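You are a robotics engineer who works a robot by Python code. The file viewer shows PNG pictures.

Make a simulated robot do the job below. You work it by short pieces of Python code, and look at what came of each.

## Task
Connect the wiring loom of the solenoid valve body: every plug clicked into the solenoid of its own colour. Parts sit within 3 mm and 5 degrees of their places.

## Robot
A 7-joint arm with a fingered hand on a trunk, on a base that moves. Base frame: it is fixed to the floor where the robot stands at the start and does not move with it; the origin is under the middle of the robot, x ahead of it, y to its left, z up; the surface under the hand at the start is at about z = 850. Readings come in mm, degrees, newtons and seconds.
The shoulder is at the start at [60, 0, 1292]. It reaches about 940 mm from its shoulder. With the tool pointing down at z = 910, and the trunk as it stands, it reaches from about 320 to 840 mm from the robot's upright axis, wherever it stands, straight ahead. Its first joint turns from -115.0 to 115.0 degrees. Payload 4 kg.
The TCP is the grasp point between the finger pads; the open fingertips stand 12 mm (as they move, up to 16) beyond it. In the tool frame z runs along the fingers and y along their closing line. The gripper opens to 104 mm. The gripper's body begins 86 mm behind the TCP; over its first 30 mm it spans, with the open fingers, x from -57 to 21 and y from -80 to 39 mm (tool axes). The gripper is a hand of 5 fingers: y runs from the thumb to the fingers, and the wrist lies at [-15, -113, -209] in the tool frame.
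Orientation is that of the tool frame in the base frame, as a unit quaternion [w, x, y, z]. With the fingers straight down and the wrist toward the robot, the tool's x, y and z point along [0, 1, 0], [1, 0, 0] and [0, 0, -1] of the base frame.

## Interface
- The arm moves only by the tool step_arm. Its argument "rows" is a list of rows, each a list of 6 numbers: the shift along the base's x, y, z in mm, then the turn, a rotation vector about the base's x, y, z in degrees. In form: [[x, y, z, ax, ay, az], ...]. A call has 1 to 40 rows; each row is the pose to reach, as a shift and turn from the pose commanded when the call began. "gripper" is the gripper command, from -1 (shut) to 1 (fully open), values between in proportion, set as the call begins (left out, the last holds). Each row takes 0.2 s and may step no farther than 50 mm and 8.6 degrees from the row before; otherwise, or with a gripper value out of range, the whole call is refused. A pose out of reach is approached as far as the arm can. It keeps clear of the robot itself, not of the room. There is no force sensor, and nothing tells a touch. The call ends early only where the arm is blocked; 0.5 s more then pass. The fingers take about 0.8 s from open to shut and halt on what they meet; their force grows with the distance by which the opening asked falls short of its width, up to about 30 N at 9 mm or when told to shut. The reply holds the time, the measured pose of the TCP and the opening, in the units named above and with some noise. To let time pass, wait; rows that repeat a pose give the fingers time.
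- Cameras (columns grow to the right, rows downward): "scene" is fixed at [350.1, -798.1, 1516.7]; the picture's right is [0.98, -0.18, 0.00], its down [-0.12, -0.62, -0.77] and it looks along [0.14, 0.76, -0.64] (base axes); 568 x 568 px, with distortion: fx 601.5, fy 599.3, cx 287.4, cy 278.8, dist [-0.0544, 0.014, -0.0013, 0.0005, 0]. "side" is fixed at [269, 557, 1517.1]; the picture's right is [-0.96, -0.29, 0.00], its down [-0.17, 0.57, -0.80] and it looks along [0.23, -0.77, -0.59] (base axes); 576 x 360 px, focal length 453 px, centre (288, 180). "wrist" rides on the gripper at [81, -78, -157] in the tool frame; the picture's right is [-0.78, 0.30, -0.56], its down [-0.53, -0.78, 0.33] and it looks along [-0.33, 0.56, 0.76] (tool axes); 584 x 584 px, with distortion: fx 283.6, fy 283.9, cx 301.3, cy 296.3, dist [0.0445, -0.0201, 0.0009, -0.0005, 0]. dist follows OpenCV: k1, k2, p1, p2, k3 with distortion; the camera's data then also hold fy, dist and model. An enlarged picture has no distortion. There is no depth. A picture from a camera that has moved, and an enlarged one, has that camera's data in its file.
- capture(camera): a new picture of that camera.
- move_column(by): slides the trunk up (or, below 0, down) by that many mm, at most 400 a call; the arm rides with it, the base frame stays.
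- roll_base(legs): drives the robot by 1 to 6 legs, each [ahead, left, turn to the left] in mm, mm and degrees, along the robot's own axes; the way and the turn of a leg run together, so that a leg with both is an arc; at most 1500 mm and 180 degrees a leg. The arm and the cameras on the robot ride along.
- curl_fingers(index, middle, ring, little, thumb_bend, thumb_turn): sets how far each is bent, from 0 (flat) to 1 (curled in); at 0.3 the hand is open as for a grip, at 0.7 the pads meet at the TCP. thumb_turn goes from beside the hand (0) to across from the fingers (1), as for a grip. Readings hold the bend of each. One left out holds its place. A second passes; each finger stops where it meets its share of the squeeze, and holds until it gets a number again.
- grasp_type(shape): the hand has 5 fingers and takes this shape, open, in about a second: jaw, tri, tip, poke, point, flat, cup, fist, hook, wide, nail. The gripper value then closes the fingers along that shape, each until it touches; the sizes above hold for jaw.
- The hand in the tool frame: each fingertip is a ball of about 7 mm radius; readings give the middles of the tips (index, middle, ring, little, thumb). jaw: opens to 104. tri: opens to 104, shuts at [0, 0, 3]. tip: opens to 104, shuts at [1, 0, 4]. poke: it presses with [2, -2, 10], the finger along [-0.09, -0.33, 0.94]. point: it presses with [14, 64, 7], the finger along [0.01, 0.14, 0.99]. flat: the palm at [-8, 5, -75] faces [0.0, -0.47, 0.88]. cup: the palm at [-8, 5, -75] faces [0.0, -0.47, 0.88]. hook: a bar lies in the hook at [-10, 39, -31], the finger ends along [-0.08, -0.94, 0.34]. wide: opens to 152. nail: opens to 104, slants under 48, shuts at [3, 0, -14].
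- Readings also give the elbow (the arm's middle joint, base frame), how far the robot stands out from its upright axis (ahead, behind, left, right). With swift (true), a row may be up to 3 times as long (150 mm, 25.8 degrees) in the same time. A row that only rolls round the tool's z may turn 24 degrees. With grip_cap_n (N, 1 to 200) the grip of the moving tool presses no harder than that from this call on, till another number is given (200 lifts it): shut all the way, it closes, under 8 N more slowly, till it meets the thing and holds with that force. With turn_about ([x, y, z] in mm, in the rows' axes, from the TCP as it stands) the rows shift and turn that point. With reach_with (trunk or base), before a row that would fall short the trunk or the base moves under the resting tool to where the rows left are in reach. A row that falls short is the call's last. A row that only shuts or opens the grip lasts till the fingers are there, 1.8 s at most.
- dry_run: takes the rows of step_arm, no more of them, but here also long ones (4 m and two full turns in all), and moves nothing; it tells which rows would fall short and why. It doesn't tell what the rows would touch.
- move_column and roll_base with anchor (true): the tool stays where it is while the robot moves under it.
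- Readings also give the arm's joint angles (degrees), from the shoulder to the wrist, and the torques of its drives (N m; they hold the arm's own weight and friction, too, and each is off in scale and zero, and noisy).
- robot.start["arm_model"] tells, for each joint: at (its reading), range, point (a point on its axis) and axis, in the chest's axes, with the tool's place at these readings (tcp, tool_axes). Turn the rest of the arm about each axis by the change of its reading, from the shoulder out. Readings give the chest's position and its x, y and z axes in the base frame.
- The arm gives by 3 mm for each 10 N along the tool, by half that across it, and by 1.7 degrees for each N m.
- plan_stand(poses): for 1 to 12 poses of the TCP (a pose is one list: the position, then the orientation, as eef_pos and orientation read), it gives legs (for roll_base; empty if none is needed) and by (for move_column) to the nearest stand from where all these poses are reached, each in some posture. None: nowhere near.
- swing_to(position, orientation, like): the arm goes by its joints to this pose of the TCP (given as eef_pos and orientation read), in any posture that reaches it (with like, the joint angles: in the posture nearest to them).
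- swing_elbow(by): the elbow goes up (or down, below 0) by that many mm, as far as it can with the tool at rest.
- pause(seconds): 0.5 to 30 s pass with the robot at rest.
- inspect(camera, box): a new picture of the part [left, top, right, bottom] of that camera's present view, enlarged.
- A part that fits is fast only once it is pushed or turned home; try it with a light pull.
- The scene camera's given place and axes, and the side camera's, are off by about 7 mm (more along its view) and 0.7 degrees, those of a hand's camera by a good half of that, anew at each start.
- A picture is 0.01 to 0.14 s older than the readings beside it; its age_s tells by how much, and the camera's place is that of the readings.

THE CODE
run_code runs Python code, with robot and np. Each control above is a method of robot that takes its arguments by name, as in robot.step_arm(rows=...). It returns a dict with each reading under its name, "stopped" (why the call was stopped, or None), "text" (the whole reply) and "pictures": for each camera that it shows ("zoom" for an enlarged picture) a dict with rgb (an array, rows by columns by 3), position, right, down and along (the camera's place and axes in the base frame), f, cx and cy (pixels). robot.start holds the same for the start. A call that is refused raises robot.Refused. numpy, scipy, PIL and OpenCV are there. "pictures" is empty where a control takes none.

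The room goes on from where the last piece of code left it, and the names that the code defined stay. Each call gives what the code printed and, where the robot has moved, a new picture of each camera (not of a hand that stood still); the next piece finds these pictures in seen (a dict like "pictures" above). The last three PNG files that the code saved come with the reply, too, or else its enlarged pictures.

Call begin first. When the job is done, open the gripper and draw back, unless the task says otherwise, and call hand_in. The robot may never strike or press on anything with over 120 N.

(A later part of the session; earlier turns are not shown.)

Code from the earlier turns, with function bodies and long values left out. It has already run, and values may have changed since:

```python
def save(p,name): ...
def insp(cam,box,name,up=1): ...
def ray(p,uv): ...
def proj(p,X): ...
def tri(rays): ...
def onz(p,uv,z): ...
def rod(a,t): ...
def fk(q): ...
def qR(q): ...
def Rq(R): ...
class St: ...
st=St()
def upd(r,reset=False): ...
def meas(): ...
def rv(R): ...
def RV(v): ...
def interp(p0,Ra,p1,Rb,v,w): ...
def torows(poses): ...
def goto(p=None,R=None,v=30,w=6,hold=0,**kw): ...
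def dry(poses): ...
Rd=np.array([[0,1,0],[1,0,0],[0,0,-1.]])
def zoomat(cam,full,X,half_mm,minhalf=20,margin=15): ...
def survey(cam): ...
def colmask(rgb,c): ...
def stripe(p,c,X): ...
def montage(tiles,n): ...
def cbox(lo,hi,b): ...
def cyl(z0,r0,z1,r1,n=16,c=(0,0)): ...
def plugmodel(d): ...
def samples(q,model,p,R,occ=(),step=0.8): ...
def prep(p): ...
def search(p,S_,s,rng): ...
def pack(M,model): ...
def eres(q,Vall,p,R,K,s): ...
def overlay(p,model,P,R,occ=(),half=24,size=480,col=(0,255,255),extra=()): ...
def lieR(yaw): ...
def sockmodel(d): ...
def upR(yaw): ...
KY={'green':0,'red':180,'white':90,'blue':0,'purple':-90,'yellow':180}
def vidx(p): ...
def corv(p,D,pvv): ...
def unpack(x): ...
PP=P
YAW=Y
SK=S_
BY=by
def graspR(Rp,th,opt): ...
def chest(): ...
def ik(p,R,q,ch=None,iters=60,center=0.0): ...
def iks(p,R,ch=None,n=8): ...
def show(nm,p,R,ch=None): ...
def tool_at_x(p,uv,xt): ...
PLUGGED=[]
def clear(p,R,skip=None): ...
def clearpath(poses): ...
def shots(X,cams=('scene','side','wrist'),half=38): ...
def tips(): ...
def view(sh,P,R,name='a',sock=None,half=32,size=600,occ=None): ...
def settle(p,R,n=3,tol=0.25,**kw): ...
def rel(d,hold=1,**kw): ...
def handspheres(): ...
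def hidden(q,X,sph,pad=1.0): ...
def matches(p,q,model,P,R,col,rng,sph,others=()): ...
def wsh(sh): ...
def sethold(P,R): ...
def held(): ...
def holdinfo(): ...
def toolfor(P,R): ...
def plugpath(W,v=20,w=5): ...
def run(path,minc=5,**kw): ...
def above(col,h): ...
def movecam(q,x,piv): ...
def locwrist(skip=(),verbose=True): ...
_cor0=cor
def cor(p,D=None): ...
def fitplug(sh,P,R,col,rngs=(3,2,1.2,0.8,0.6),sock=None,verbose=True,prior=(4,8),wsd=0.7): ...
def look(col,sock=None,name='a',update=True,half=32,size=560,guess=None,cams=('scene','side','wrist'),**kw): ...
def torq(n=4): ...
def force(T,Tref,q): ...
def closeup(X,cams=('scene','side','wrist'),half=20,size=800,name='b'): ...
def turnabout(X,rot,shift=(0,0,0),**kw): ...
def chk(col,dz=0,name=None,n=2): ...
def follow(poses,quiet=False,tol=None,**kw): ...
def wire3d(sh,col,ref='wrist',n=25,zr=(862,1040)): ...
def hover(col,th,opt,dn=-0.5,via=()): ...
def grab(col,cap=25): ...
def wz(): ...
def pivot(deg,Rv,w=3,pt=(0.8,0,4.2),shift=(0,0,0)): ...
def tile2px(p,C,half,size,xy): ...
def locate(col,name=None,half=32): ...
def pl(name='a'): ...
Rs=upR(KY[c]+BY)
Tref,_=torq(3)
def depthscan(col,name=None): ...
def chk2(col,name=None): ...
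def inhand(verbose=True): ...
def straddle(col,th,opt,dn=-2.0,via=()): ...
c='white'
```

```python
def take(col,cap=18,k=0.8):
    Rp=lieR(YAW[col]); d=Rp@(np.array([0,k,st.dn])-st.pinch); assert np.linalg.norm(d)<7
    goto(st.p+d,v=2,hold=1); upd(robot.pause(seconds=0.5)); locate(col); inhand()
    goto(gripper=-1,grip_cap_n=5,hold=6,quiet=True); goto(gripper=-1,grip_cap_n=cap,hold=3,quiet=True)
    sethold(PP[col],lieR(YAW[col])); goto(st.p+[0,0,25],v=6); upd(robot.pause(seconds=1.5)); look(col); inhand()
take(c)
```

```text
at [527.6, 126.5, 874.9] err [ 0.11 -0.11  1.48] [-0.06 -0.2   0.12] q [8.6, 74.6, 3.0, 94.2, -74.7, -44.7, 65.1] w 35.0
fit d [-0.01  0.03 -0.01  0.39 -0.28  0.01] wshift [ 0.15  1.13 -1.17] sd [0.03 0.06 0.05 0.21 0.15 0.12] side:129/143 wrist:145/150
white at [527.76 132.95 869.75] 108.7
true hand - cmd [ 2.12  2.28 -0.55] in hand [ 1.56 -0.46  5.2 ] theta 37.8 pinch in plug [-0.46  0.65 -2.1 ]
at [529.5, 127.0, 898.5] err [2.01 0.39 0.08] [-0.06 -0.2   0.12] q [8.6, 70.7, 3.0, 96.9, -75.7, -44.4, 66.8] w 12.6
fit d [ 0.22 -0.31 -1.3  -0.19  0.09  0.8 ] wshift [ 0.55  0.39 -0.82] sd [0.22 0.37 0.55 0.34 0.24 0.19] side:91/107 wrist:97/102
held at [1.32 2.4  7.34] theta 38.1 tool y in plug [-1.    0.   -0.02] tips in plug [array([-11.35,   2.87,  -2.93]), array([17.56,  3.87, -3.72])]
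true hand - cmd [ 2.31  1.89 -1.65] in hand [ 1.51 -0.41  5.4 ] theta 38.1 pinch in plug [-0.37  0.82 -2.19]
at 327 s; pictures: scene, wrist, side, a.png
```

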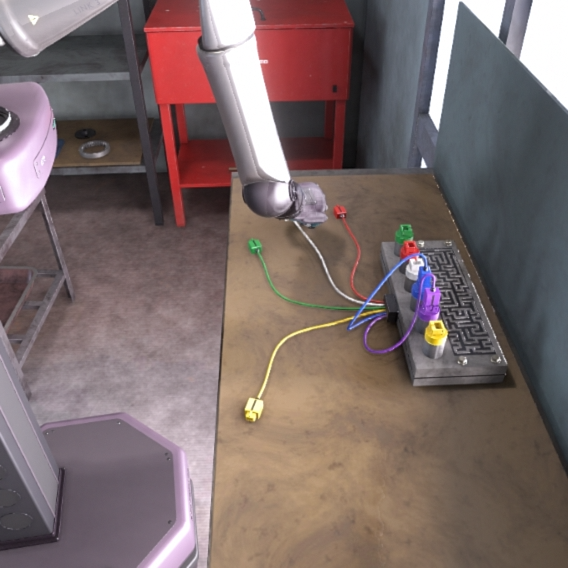

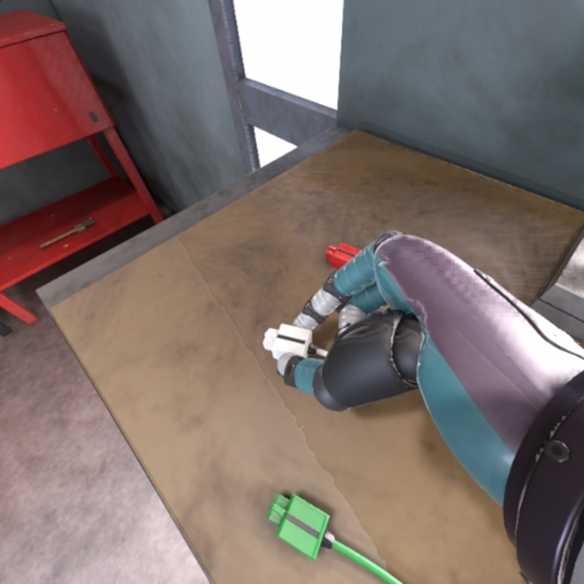

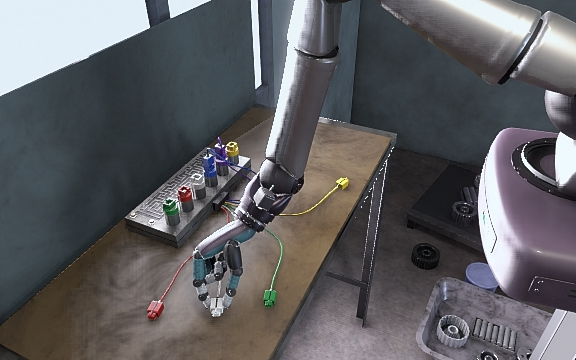

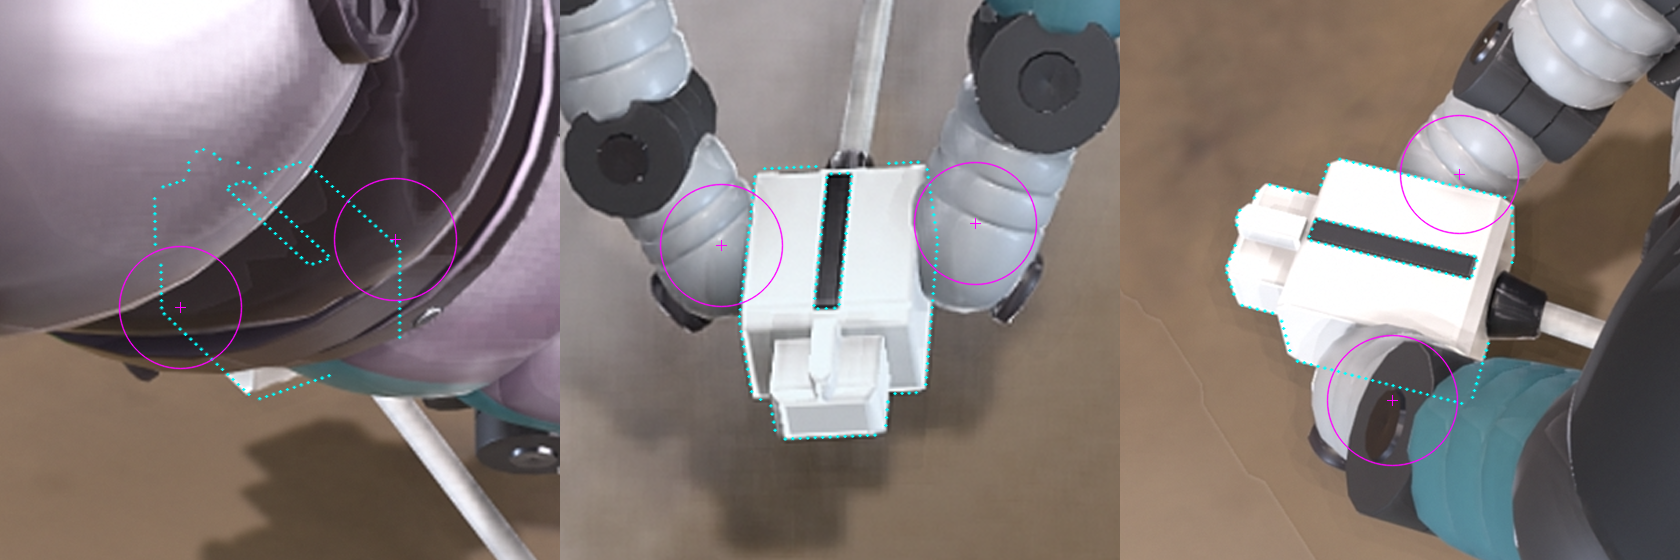

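```python
st.p=st.p+[2,1.2,-0.3]; sethold(st.P,st.Rp); holdinfo()
Rs=upR(KY[c]+BY); P,R=held(); Rm=RV(rv(Rs@R.T)*0.45)@R
print(clear(*toolfor(*above(c,-8))))
W_=[([560,60,960],Rm),([620,-40,1020],Rs),(above(c,35)[0]+[-15,20,0],Rs),above(c,22)]
run(plugpath(W_,v=15,w=4)); upd(robot.pause(seconds=1.5)); look(c,sock=c,rngs=(4,3,2,1.2,0.8,0.6),half=42); inhand()
```

```text
held at [1.11 0.12 6.8 ] theta 38.1 tool y in plug [-1.    0.   -0.02] tips in plug [array([-13.64,   2.58,  -2.47]), array([15.28,  3.58, -3.26])]
{'table': (99.9, 'iDIP'), 'wall': (83.7, 'iPIP'), 'body': (62.2, 'iDIP'), 'sock': (19.5, 'iDIP')}
{'table': (43.8, 'lPIP'), 'wall': (83.7, 'iPIP'), 'body': (78.0, 'lMCP'), 'sock': (45.4, 'iDIP')}
at [682.8, -121.2, 997.5] err [-1.07 -1.26  1.21] [-0.16 -0.08 -0.05] q [-34.5, 80.1, -49.7, 76.5, -34.6, 20.8, 50.5] w 10.3
wrist loc [-0.12 -1.03 -0.44 -0.07 -0.13  0.08] sd [0.15 0.1  0.09] green:75/82 red:65/68 yellow:28/32 blue:58/61 purple:17/19
fit d [-0.58 -1.06  0.22  1.55 -1.58 -0.89] wshift [ 0.18 -0.08 -0.05] sd [0.08 0.16 0.12 0.32 0.15 0.41] scene:62/72 wrist:77/95
held at [ 0.24 -0.29  7.55] theta 36.4 tool y in plug [-1.    0.02  0.01] tips in plug [array([-12.75,   3.12,  -1.45]), array([14.64,  2.52, -1.48])]
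NOSE in socket frame (lat,key,depth) [ -0.03  -0.56 -22.23] rot [-1.77 -1.33  0.89]
true hand - cmd [-0.04 -1.18  0.55] in hand [ 1.41 -0.46  6.96] theta 36.3 pinch in plug [-0.43  2.23 -3.  ]
at 336 s; pictures: scene, wrist, side, a.png
```

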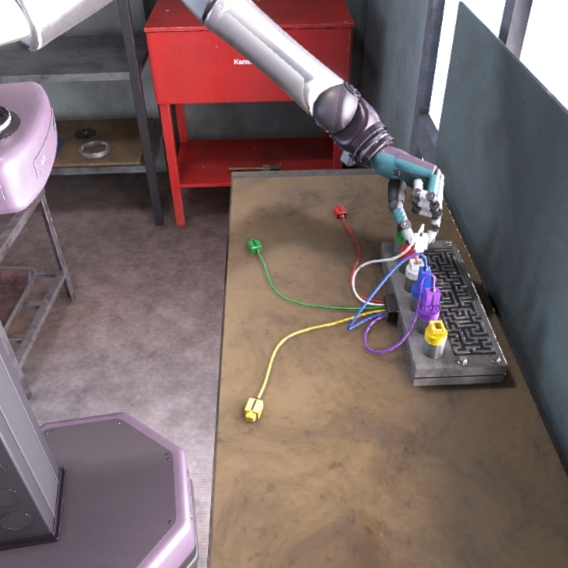

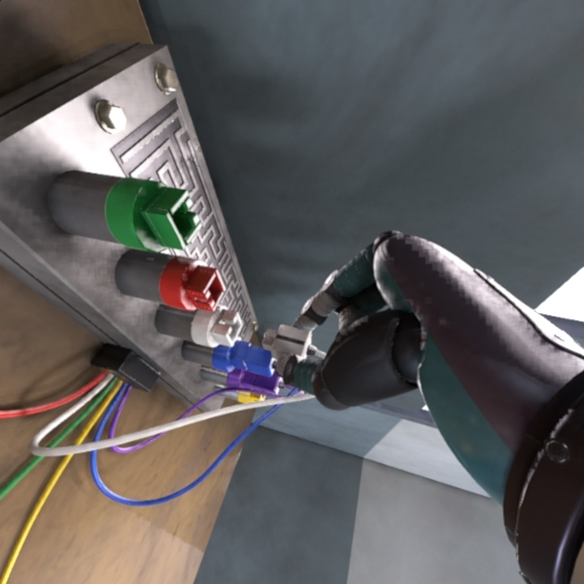

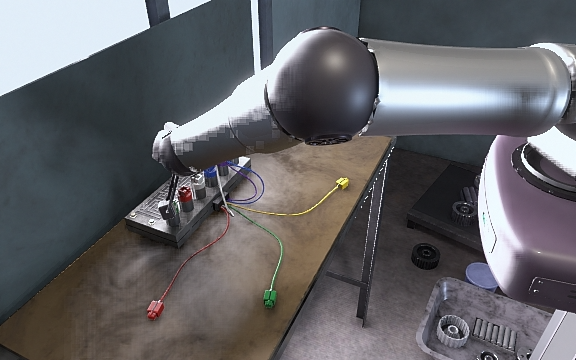

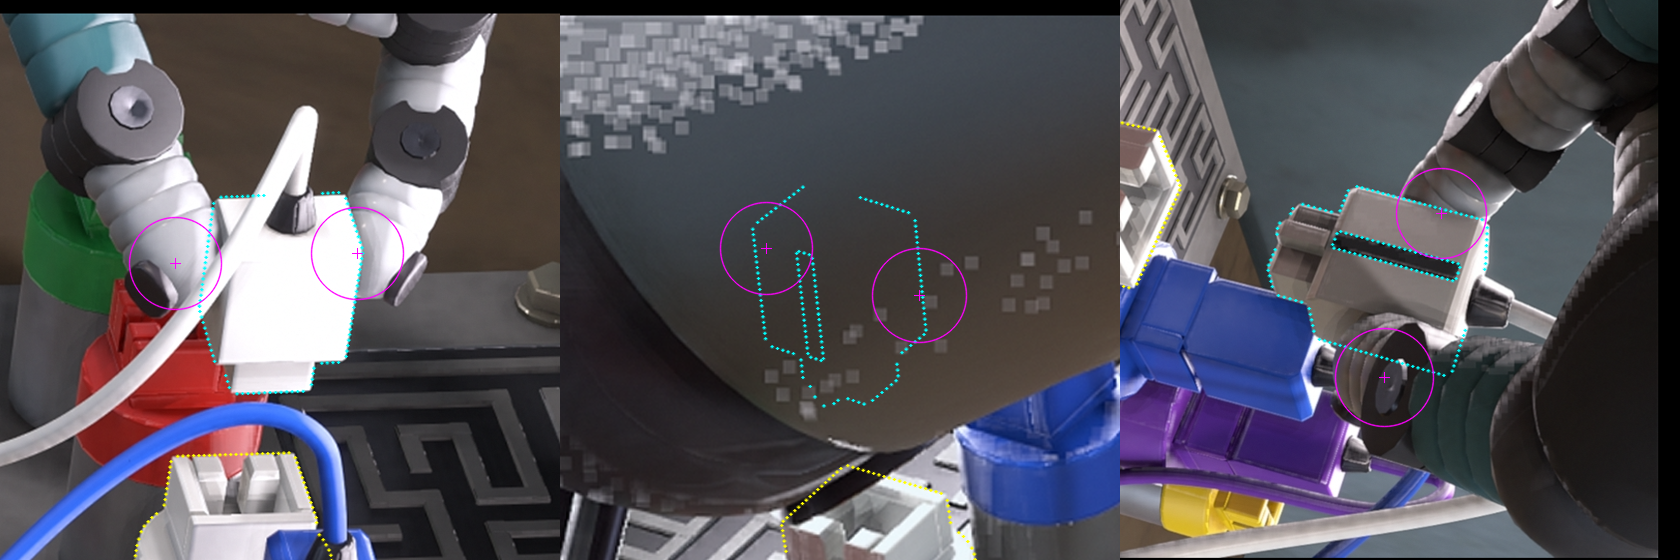

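```python
def approach(col):
    global Tref
    run(plugpath([above(col,3)],v=5,w=2),minc=-3); upd(robot.pause(seconds=1)); look(col,sock=col,half=34); Tref,_=torq(2)
approach(c)
```

```text
{'table': (109.4, 'iDIP'), 'wall': (83.5, 'iPIP'), 'body': (71.7, 'iDIP'), 'sock': (27.8, 'iDIP')}
at [683.4, -119.7, 978.0] err [-1.08 -0.96  1.11] [ 0.1   0.13 -0.07] q [-34.1, 82.8, -49.1, 74.4, -34.8, 21.5, 50.0] w 10.3
wrist loc [ 0.78 -0.38 -0.25 -0.1  -0.28  0.03] sd [0.1  0.1  0.07] green:80/87 red:105/108 yellow:22/25 blue:44/52 purple:15/19
fit d [-0.37 -0.5   0.19 -0.15  0.25 -0.93] wshift [ 0.11 -0.1  -0.05] sd [0.08 0.16 0.12 0.45 0.22 0.44] scene:37/42 wrist:70/83
held at [-0.24 -0.6   7.87] theta 36.6 tool y in plug [-1.    0.03  0.  ] tips in plug [array([-12.98,   3.88,  -1.31]), array([14.4 ,  2.83, -1.23])]
NOSE in socket frame (lat,key,depth) [ 0.37 -0.61 -3.2 ] rot [0.19 0.23 0.93]
at 339 s; pictures: scene, wrist, side, a.png
```

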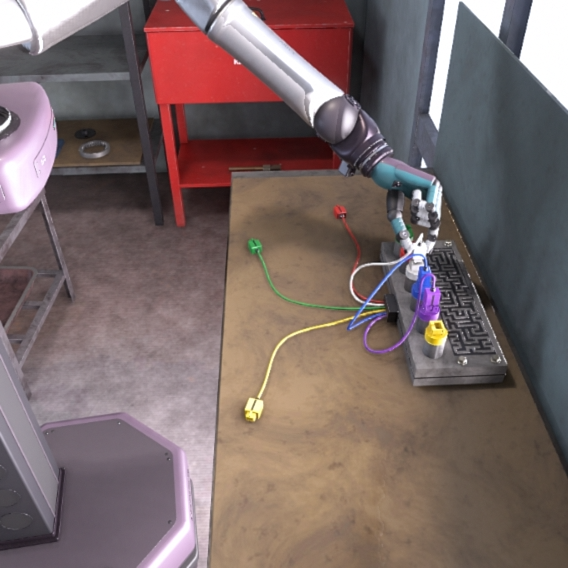

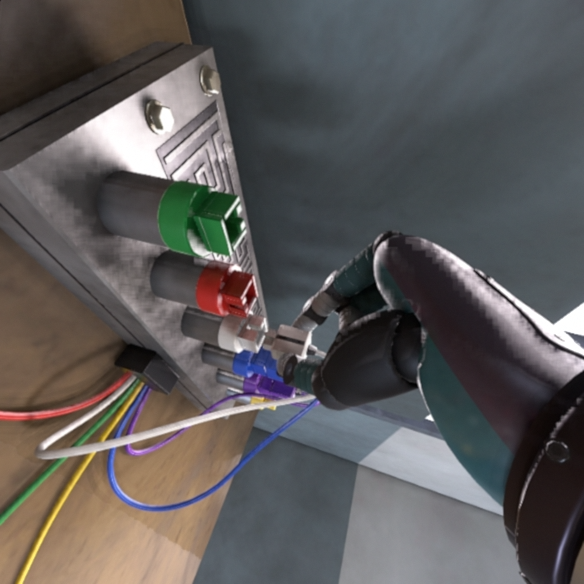

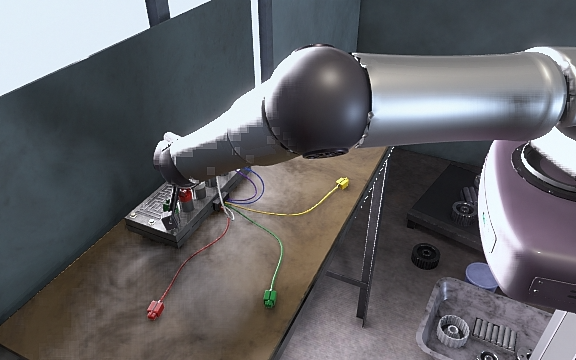

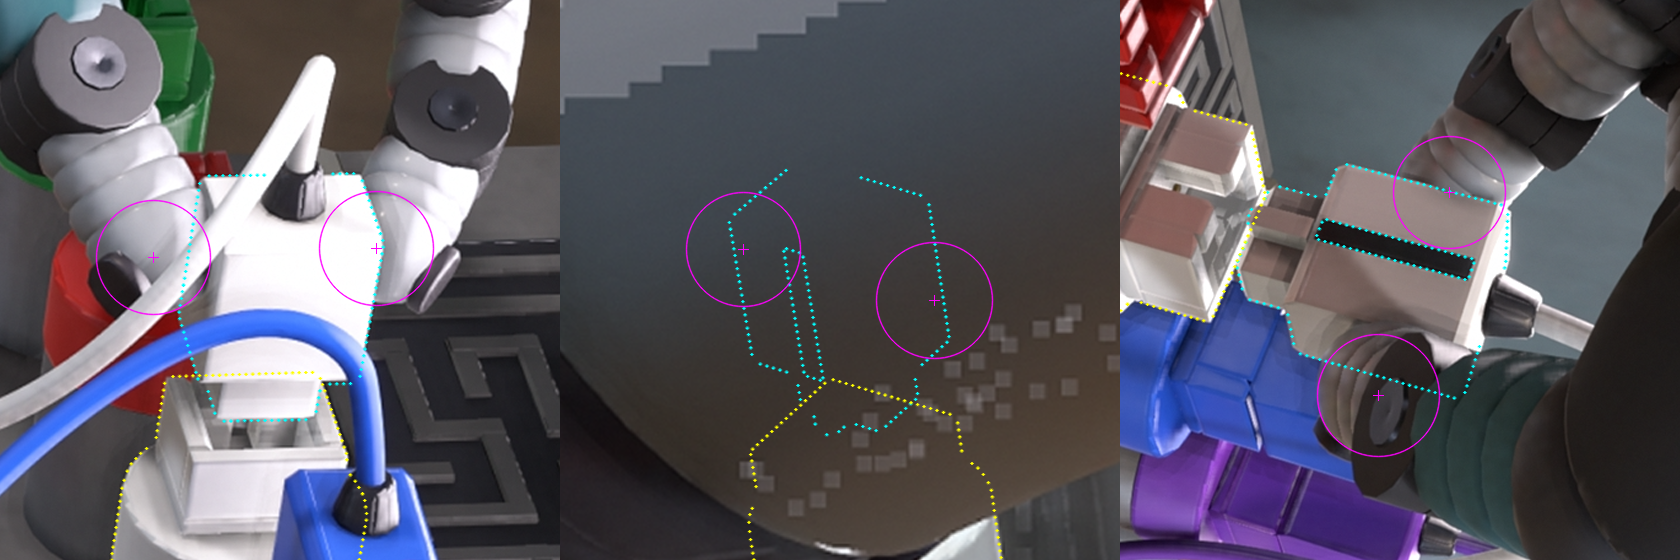

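```python
st.tol=16
follow(plugpath([above(c,-3.5)],v=2)); chk2(c)
goto(st.p+[0,0,-2.5],v=1.5,hold=1,quiet=True); chk2(c)
sh=closeup(SK[c]+[0,0,8],cams=('scene','wrist'),half=24)
```

```text
at [682.9, -119.3, 972.9] err [-1.83 -1.07  2.68] [-0.4   0.01  0.02] q [-34.9, 84.4, -50.4, 74.6, -35.0, 20.1, 51.6] w 11.8
F(lat,key,down) [-0.78 -0.14 -3.43]   white nose [-0.57 -0.39  1.5 ] rot [ 2.27  1.32 -2.53] inliers 99
F(lat,key,down) [-0.73 -0.33 -6.04]   white nose [-0.22 -0.29  1.37] rot [ 1.79  2.25 -1.4 ] inliers 89
at 343 s; pictures: scene, wrist, side, b.png
```

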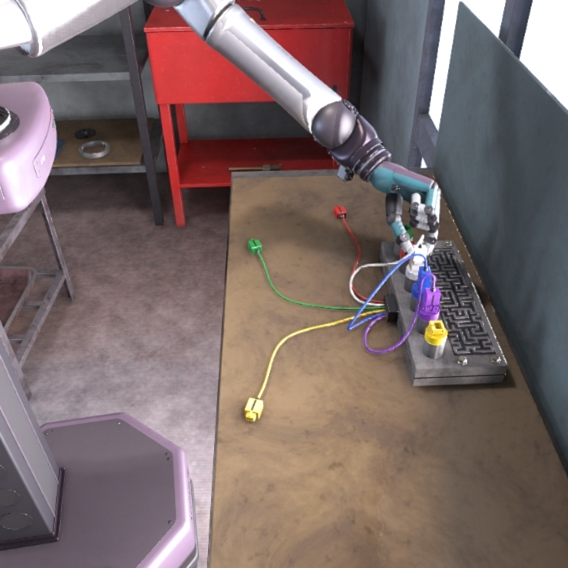

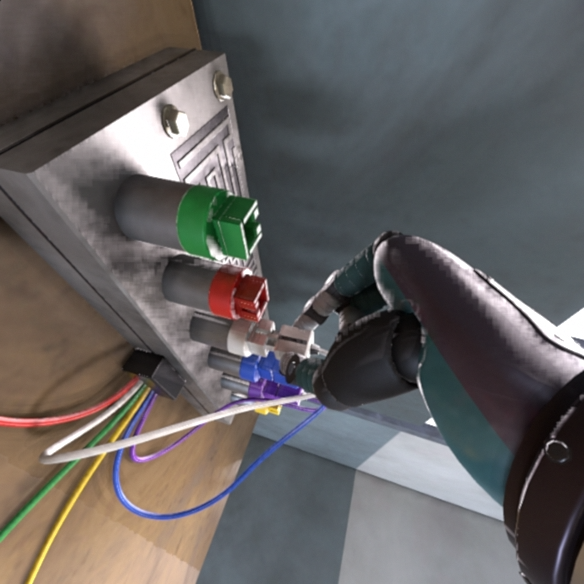

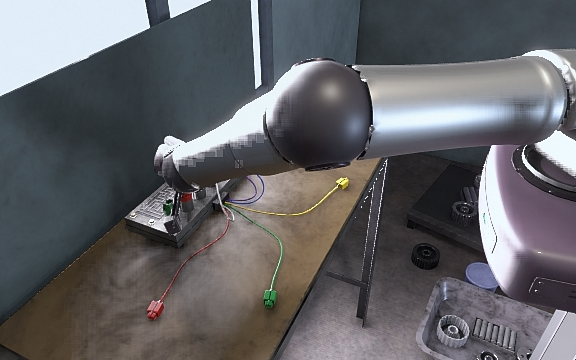

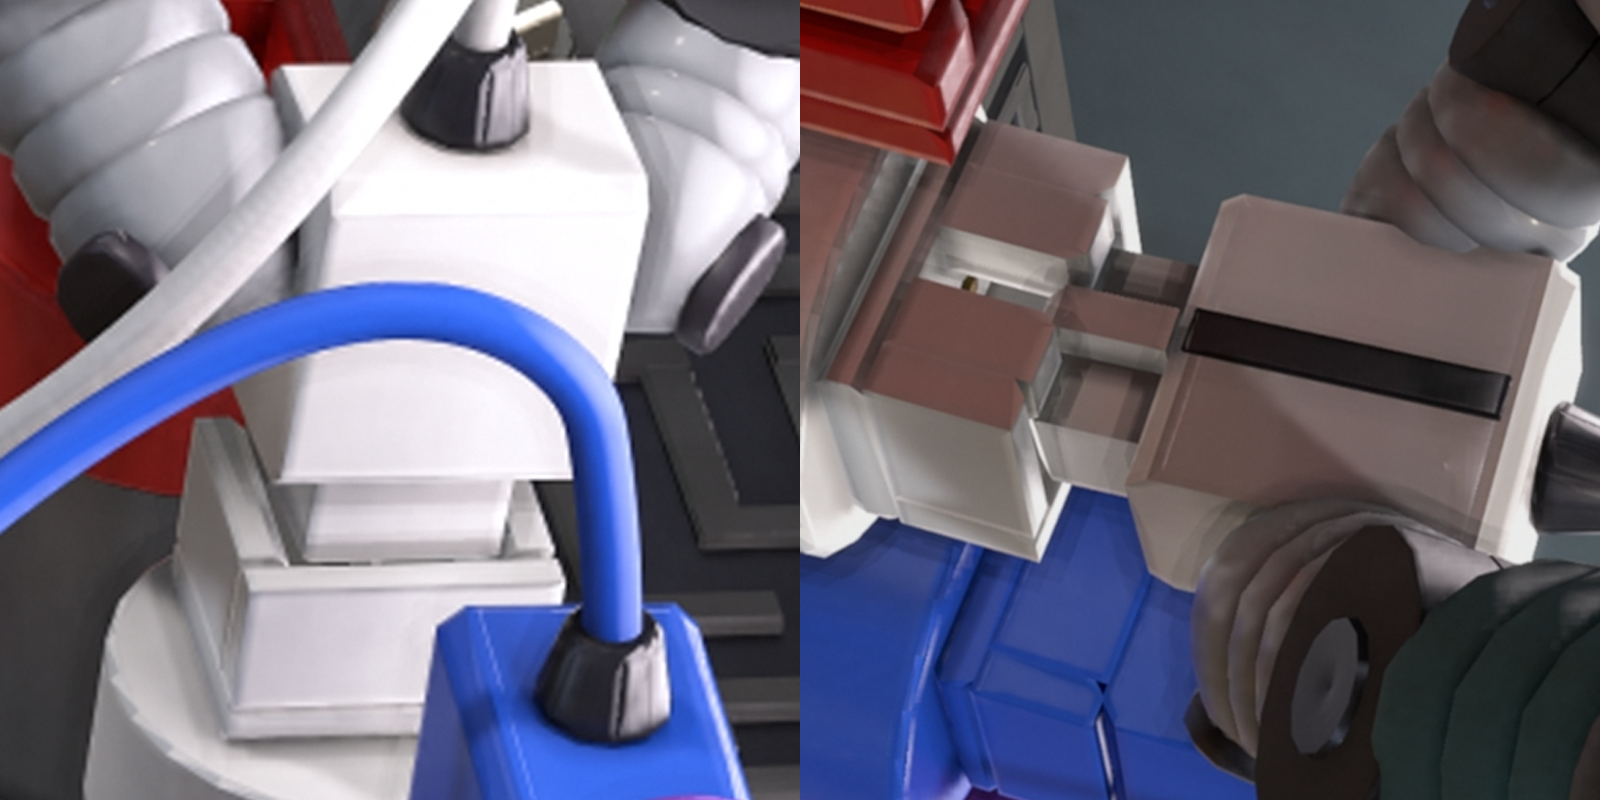

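```python
def push(col,n=7,fmax=18):
    Rs=upR(KY[col]+BY)
    for k in range(n):
        lat=np.clip(0.12*st.rot[1]+0.12*st.F[0],-0.6,0.6); key=np.clip(-0.12*st.rot[0]+0.12*st.F[1],-0.6,0.6)
        goto(st.p+Rs@np.array([lat,key,2.0]),v=1.2,hold=1,quiet=True); chk2(col)
        if (st.tipp[2]>7.2 and st.F[2]<-12.5) or st.F[2]<-fmax or np.abs(st.rot[:2]).max()>8: break
push(c,4)
sh=closeup(SK[c]+[0,0,8],cams=('scene','wrist'),half=24)
```

```text
F(lat,key,down) [-1.12  0.06 -8.97]   white nose [-0.59 -0.53  2.65] rot [ 2.41  0.93 -2.27] inliers 94
F(lat,key,down) [  0.73   0.27 -10.44]   white nose [-0.56 -0.46  3.17] rot [ 2.17  1.44 -2.75] inliers 93
F(lat,key,down) [ -0.02   0.32 -13.64]   white nose [-0.57 -0.6   3.82] rot [ 1.69  1.56 -2.02] inliers 90
F(lat,key,down) [-0.39 -0.21 -9.47]   white nose [-0.02 -0.54  7.02] rot [ 0.35  0.87 -0.43] inliers 89
at 350 s; pictures: scene, wrist, side, b.png
```

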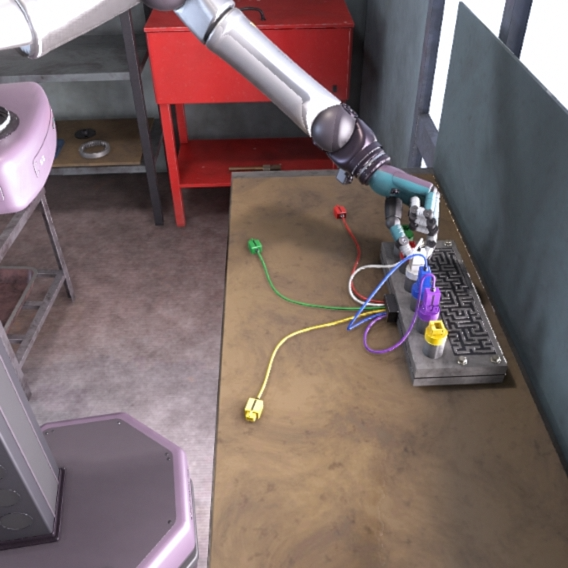

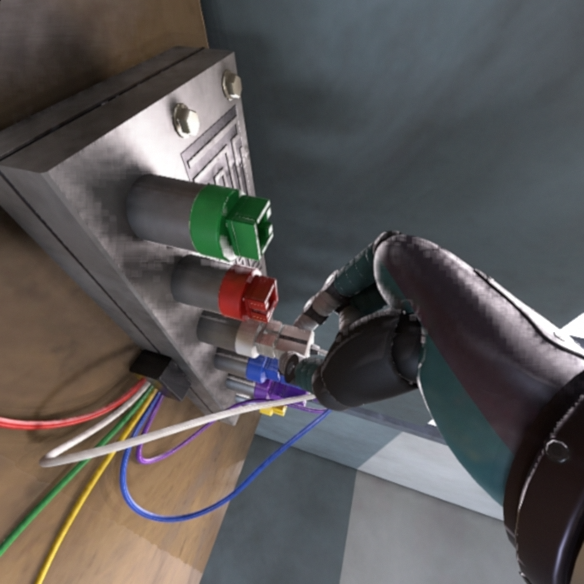

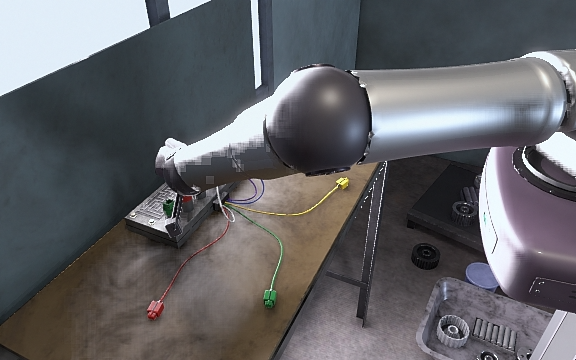

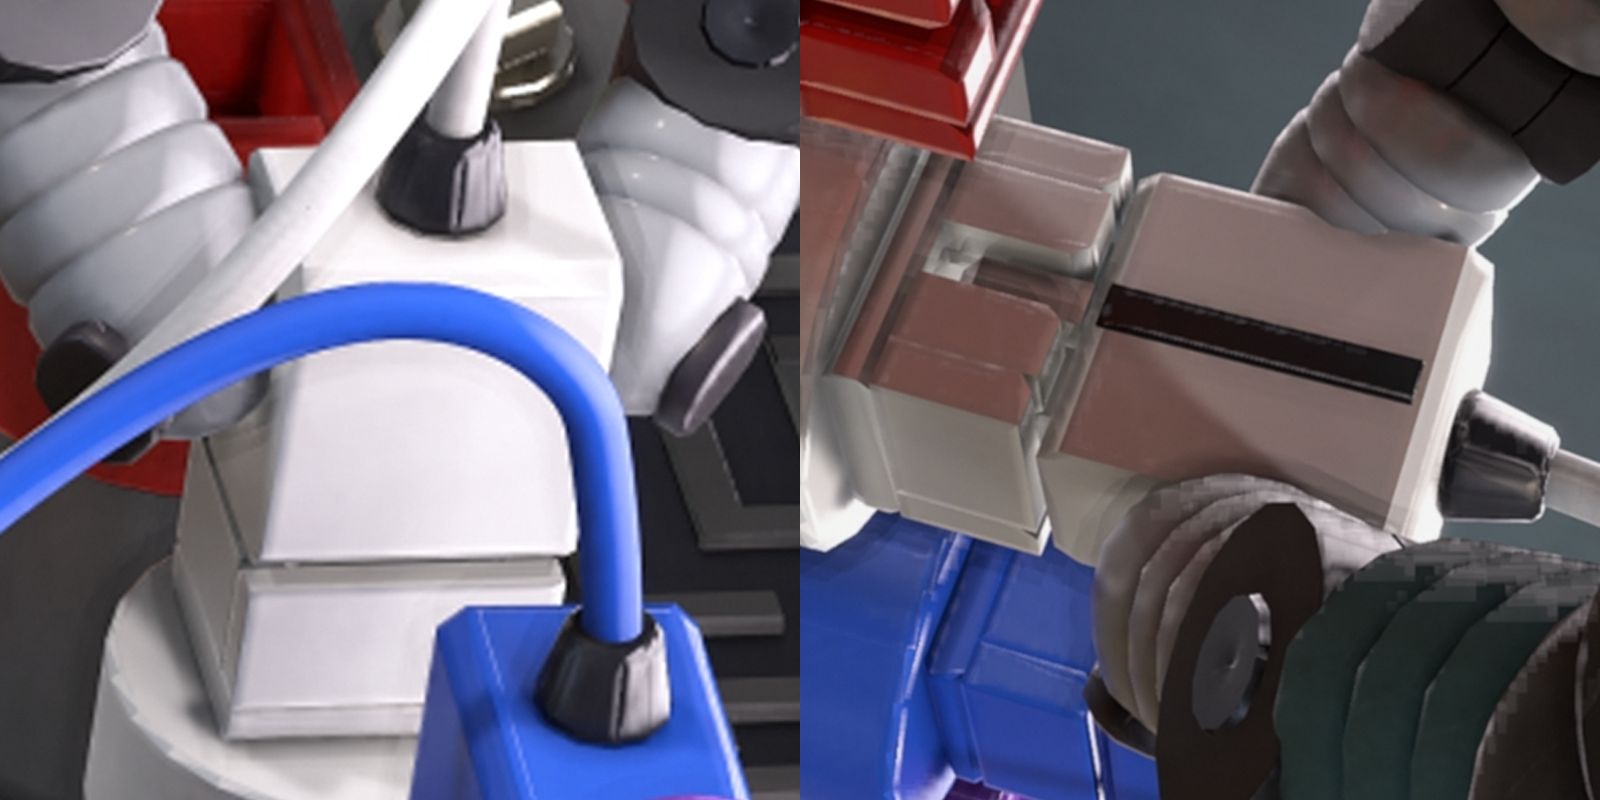

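```python
def pulltest(col):
    Rs=upR(KY[col]+BY)
    for k in range(6):
        step=np.clip((4.5-st.F[2])*0.5,1.2,5)
        goto(st.p+Rs@np.array([np.clip(0.15*st.F[0],-.6,.6),np.clip(0.15*st.F[1],-.6,.6),-step]),v=1.5,hold=1,quiet=True); chk2(col)
        if st.F[2]>3.5: break
    for k in range(4):
        step=np.clip((st.F[2]+3)*0.5,1.1,4)
        goto(st.p+Rs@np.array([np.clip(0.2*st.F[0]+0.1*st.rot[1],-.7,.7),np.clip(0.2*st.F[1]-0.1*st.rot[0],-.7,.7),step]),v=1.5,hold=1,quiet=True); chk2(col)
        if st.F[2]<-1.5: break
push(c,3,fmax=15); sh=closeup(SK[c]+[0,0,8],cams=('scene','wrist'),half=24); pulltest(c)
```

```text
F(lat,key,down) [  1.7    0.89 -14.34]   white nose [-0.32 -0.97  7.85] rot [ 1.03  0.23 -0.3 ] inliers 83
F(lat,key,down) [-0.4   0.02 -5.34]   white nose [-0.12 -0.48  7.75] rot [-0.75 -0.36  0.08] inliers 87
F(lat,key,down) [-0.79 -0.37  3.52]   white nose [-0.03 -0.25  7.55] rot [-0.43 -2.32  1.22] inliers 89
F(lat,key,down) [-1.76  0.24 -2.39]   white nose [ 0.04 -0.51  7.46] rot [-0.37 -1.53  1.49] inliers 85
at 358 s; pictures: scene, wrist, side, b.png
```

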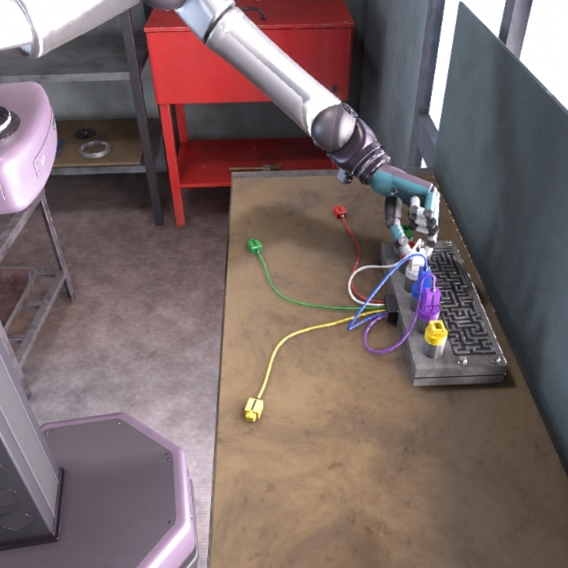

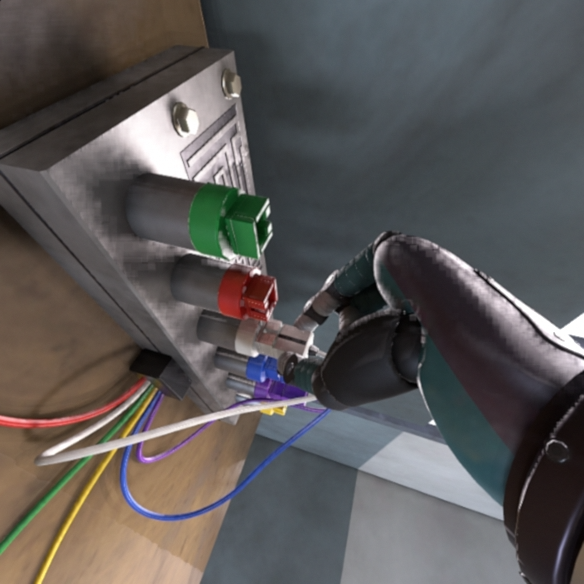

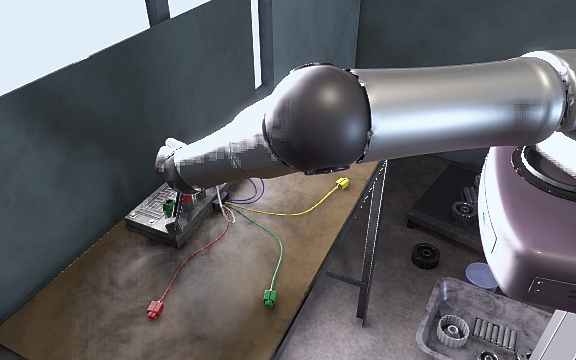

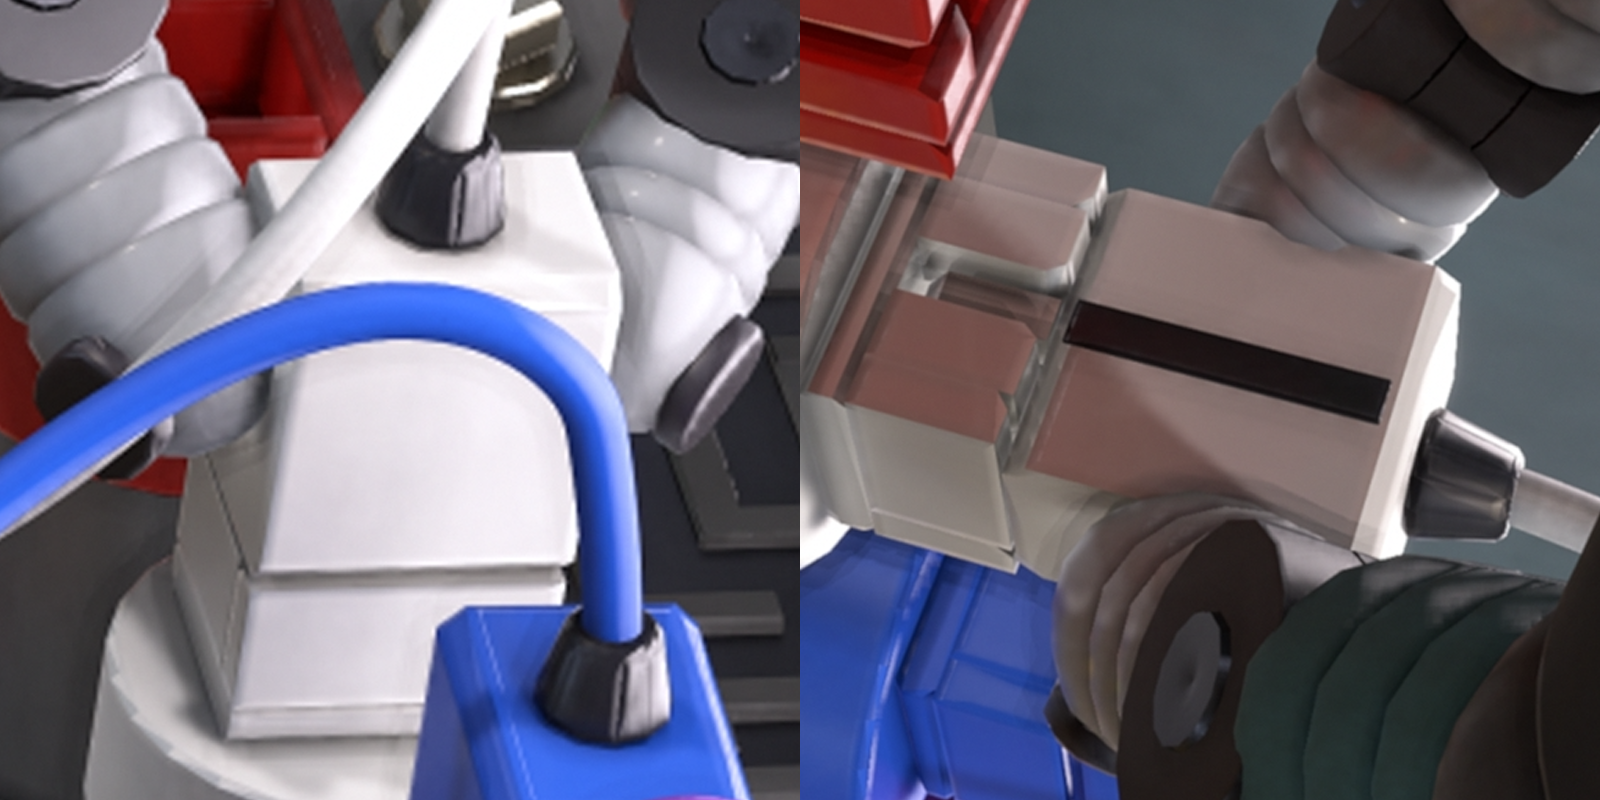

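```python
def release(col,g=-0.4,up=10):
    goto(gripper=g,grip_cap_n=10,hold=5,quiet=True); st.tol=8
    goto(st.p-st.R[:,2]*25+[0,0,up],v=6,quiet=True); goto(st.p-st.R[:,2]*30+[-10,0,50],v=15); st.tol=6
    if col not in PLUGGED: PLUGGED.append(col)
    upd(robot.pause(seconds=1)); depthscan(col,'b')
goto(st.p+Rs@np.array([-0.6,0,0.9]),hold=1); release(c)
c='red'; straddle(c,38,'B',dn=-1.0)
```

```text
at [682.8, -119.1, 965.0] err [-1.93  0.02  1.52] [-0.29 -0.03  0.13] q [-34.8, 85.3, -50.5, 74.2, -34.6, 19.8, 52.0] w 12.0
at [675.9, -77.3, 1057.5] err [-4.04 -2.04  1.25] [-0.29 -0.03  0.13] q [-39.7, 71.6, -48.9, 80.2, -35.0, 25.6, 44.0] w 29.7
   white nose [-0.17  0.26  8.17] rot [-1.25 -0.28 -0.07] inliers 176
fit d [ 0.08 -0.09 -0.01 -0.38 -0.3   0.76] wshift [0. 0. 0.] sd [0.02 0.04 0.04 0.21 0.19 0.16] scene:94/117 side:111/121
red at [636.42 153.21 869.75] 93.8
{'table': (39.5, 'lPIP'), 'wall': (100.1, 'iPIP'), 'body': (50.1, 'lMCP'), 'sock': (74.4, 'lMCP')}
at [634.3, 148.2, 904.9] err [-2.34 -1.75  1.13] [0.07 0.24 0.23] q [32.9, 87.2, 47.1, 84.7, -36.4, -4.5, 10.2] w 34.0
at grasp {'table': (9.5, 'lPIP'), 'wall': (163.0, 'lMCP'), 'body': (33.1, 'palm1'), 'sock': (74.4, 'lMCP')}
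at [635.4, 148.0, 876.6] err [-1.24 -1.95  0.83] [0.07 0.09 0.17] q [33.1, 92.0, 47.8, 81.4, -38.5, -4.3, 8.6] w 34.0
fit d [ 0.07  0.17 -0.   -0.01 -0.62  0.09] wshift [ 1.51  0.9  -1.15] sd [0.04 0.06 0.05 0.22 0.16 0.14] side:129/151 wrist:147/152
red at [636.49 153.38 869.75] 93.9
true hand - cmd [ 0.53 -0.69  0.82] in hand [-0.95 -0.4   7.95] theta 38.1 pinch in plug [-0.45  4.34 -1.83]
at 373 s; pictures: scene, wrist, side, b.png, a.png
```

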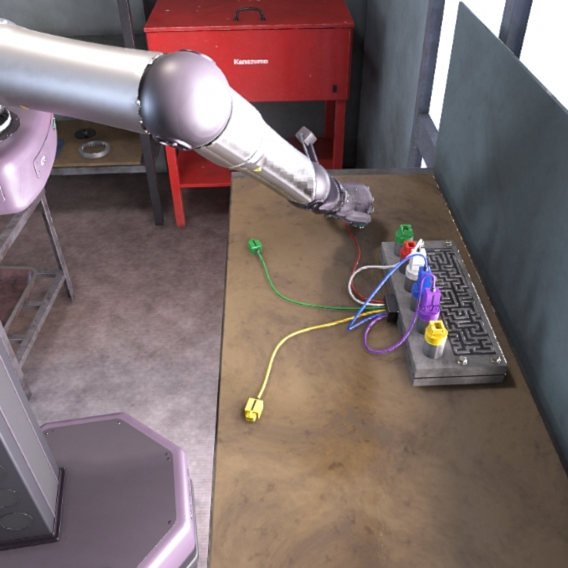

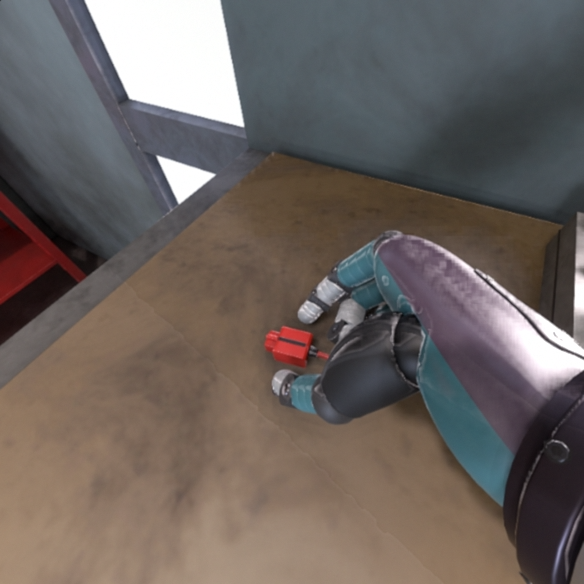

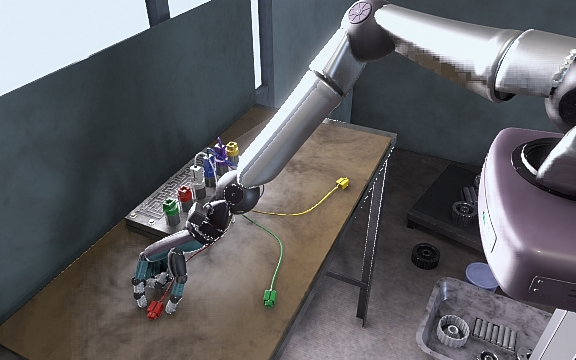

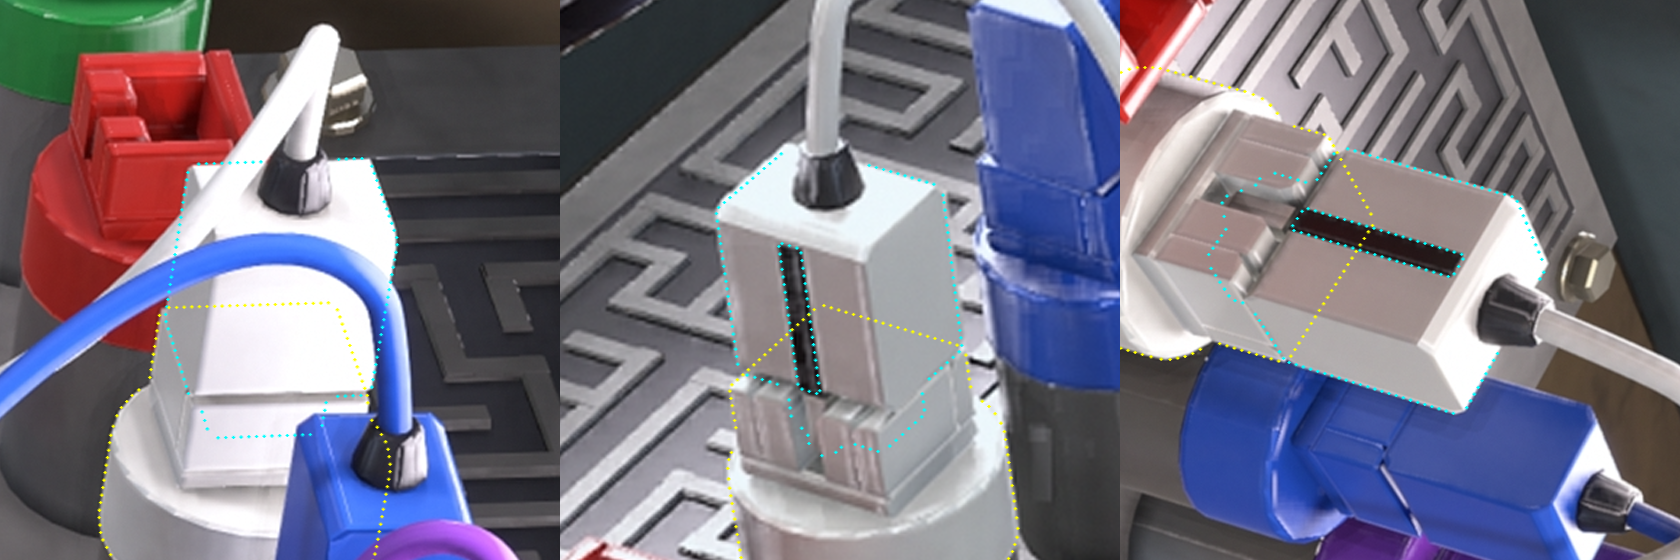

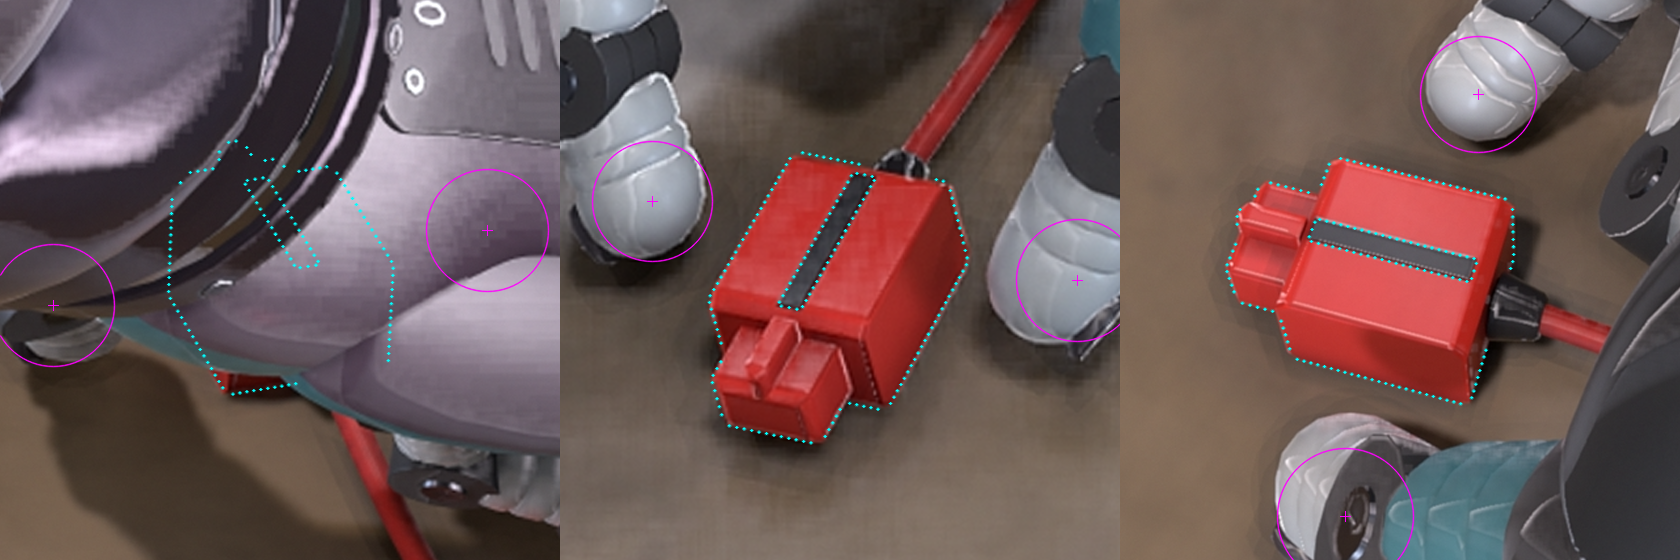

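```python
take(c,k=0.5)
Rs=upR(KY[c]+BY); P,R=held(); R1=upR(110); Rm=RV(rv(R1@R.T)*0.45)@R
print(clear(*toolfor(*above(c,-8))))
W_=[([630,110,950],Rm),([630,30,1010],R1),([650,-40,1025],Rs),(above(c,40)[0]+[-15,10,0],Rs)]
run(plugpath(W_,v=15,w=4)); upd(robot.pause(seconds=2)); look(c,sock=c,rngs=(4,3,2,1.2,0.8,0.6),half=60); inhand()
```

```text
at [635.1, 148.8, 874.3] err [-1.03 -1.95  2.38] [-0.    0.07 -0.01] q [32.8, 92.4, 47.6, 81.2, -38.5, -4.6, 8.5] w 37.3
fit d [-0.02  0.05 -0.   -0.03 -0.6   0.04] wshift [ 0.18  0.59 -1.38] sd [0.04 0.06 0.05 0.23 0.16 0.15] side:125/143 wrist:144/151
red at [636.46 153.43 869.75] 93.9
true hand - cmd [ 0.16 -0.03  1.42] in hand [-0.09  0.35  4.49] theta 38.1 pinch in plug [ 0.34  1.11 -0.36]
at [634.3, 149.3, 897.3] err [-1.83 -1.45  0.38] [-0.    0.07 -0.01] q [32.8, 88.5, 47.1, 83.8, -36.6, -4.7, 9.6] w 12.7
fit d [-1.43  0.45 -0.9  -0.48  1.69 -1.28] wshift [-0.39  0.88 -0.75] sd [0.33 0.35 0.56 0.37 0.33 0.23] side:90/106 wrist:99/104
held at [ 0.63 -0.89  4.39] theta 38.4 tool y in plug [-1.    0.03  0.02] tips in plug [array([-14.57,   1.1 ,  -0.14]), array([14.04,  1.09, -0.62])]
true hand - cmd [-0.18  0.48  0.14] in hand [ 0.14 -0.74  4.2 ] theta 38.5 pinch in plug [-0.73  0.75 -0.36]
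{'table': (97.1, 'iDIP'), 'wall': (132.3, 'lPIP'), 'body': (59.4, 'iDIP'), 'sock': (-0.4, 'tIP')}
{'table': (41.9, 'lPIP'), 'wall': (148.6, 'lPIP'), 'body': (52.6, 'lMCP'), 'sock': (43.1, 'tIP')}
at [671.5, -68.1, 1015.2] err [-0.97 -1.38  2.78] [-0.18 -0.13  0.08] q [-17.9, 77.9, -55.5, 92.0, -45.3, -82.5, -11.3] w 11.8
wrist loc [ 0.62 -0.49 -1.5   0.08  0.11 -0.04] sd [0.2  0.1  0.07] green:89/90 white:83/86 blue:69/75
fit d [ 2.41 -0.78  1.45 -0.88  0.54  0.52] wshift [-0.02 -0.13 -0.15] sd [0.1  0.19 0.14 0.22 0.35 0.35] scene:38/47 wrist:90/92
held at [-2.04 -1.41  5.45] theta 38.0 tool y in plug [-1.    0.02  0.  ] tips in plug [array([-15.03,   3.46,   1.08]), array([13.58,  3.7 ,  1.08])]
NOSE in socket frame (lat,key,depth) [ -6.94  13.95 -41.44] rot [-0.4   0.95 -0.52]
true hand - cmd [ 0.97 -1.22  1.15] in hand [-0.46 -0.28  5.28] theta 37.9 pinch in plug [-0.24  1.96 -0.55]
at 393 s; pictures: scene, wrist, side, a.png
```

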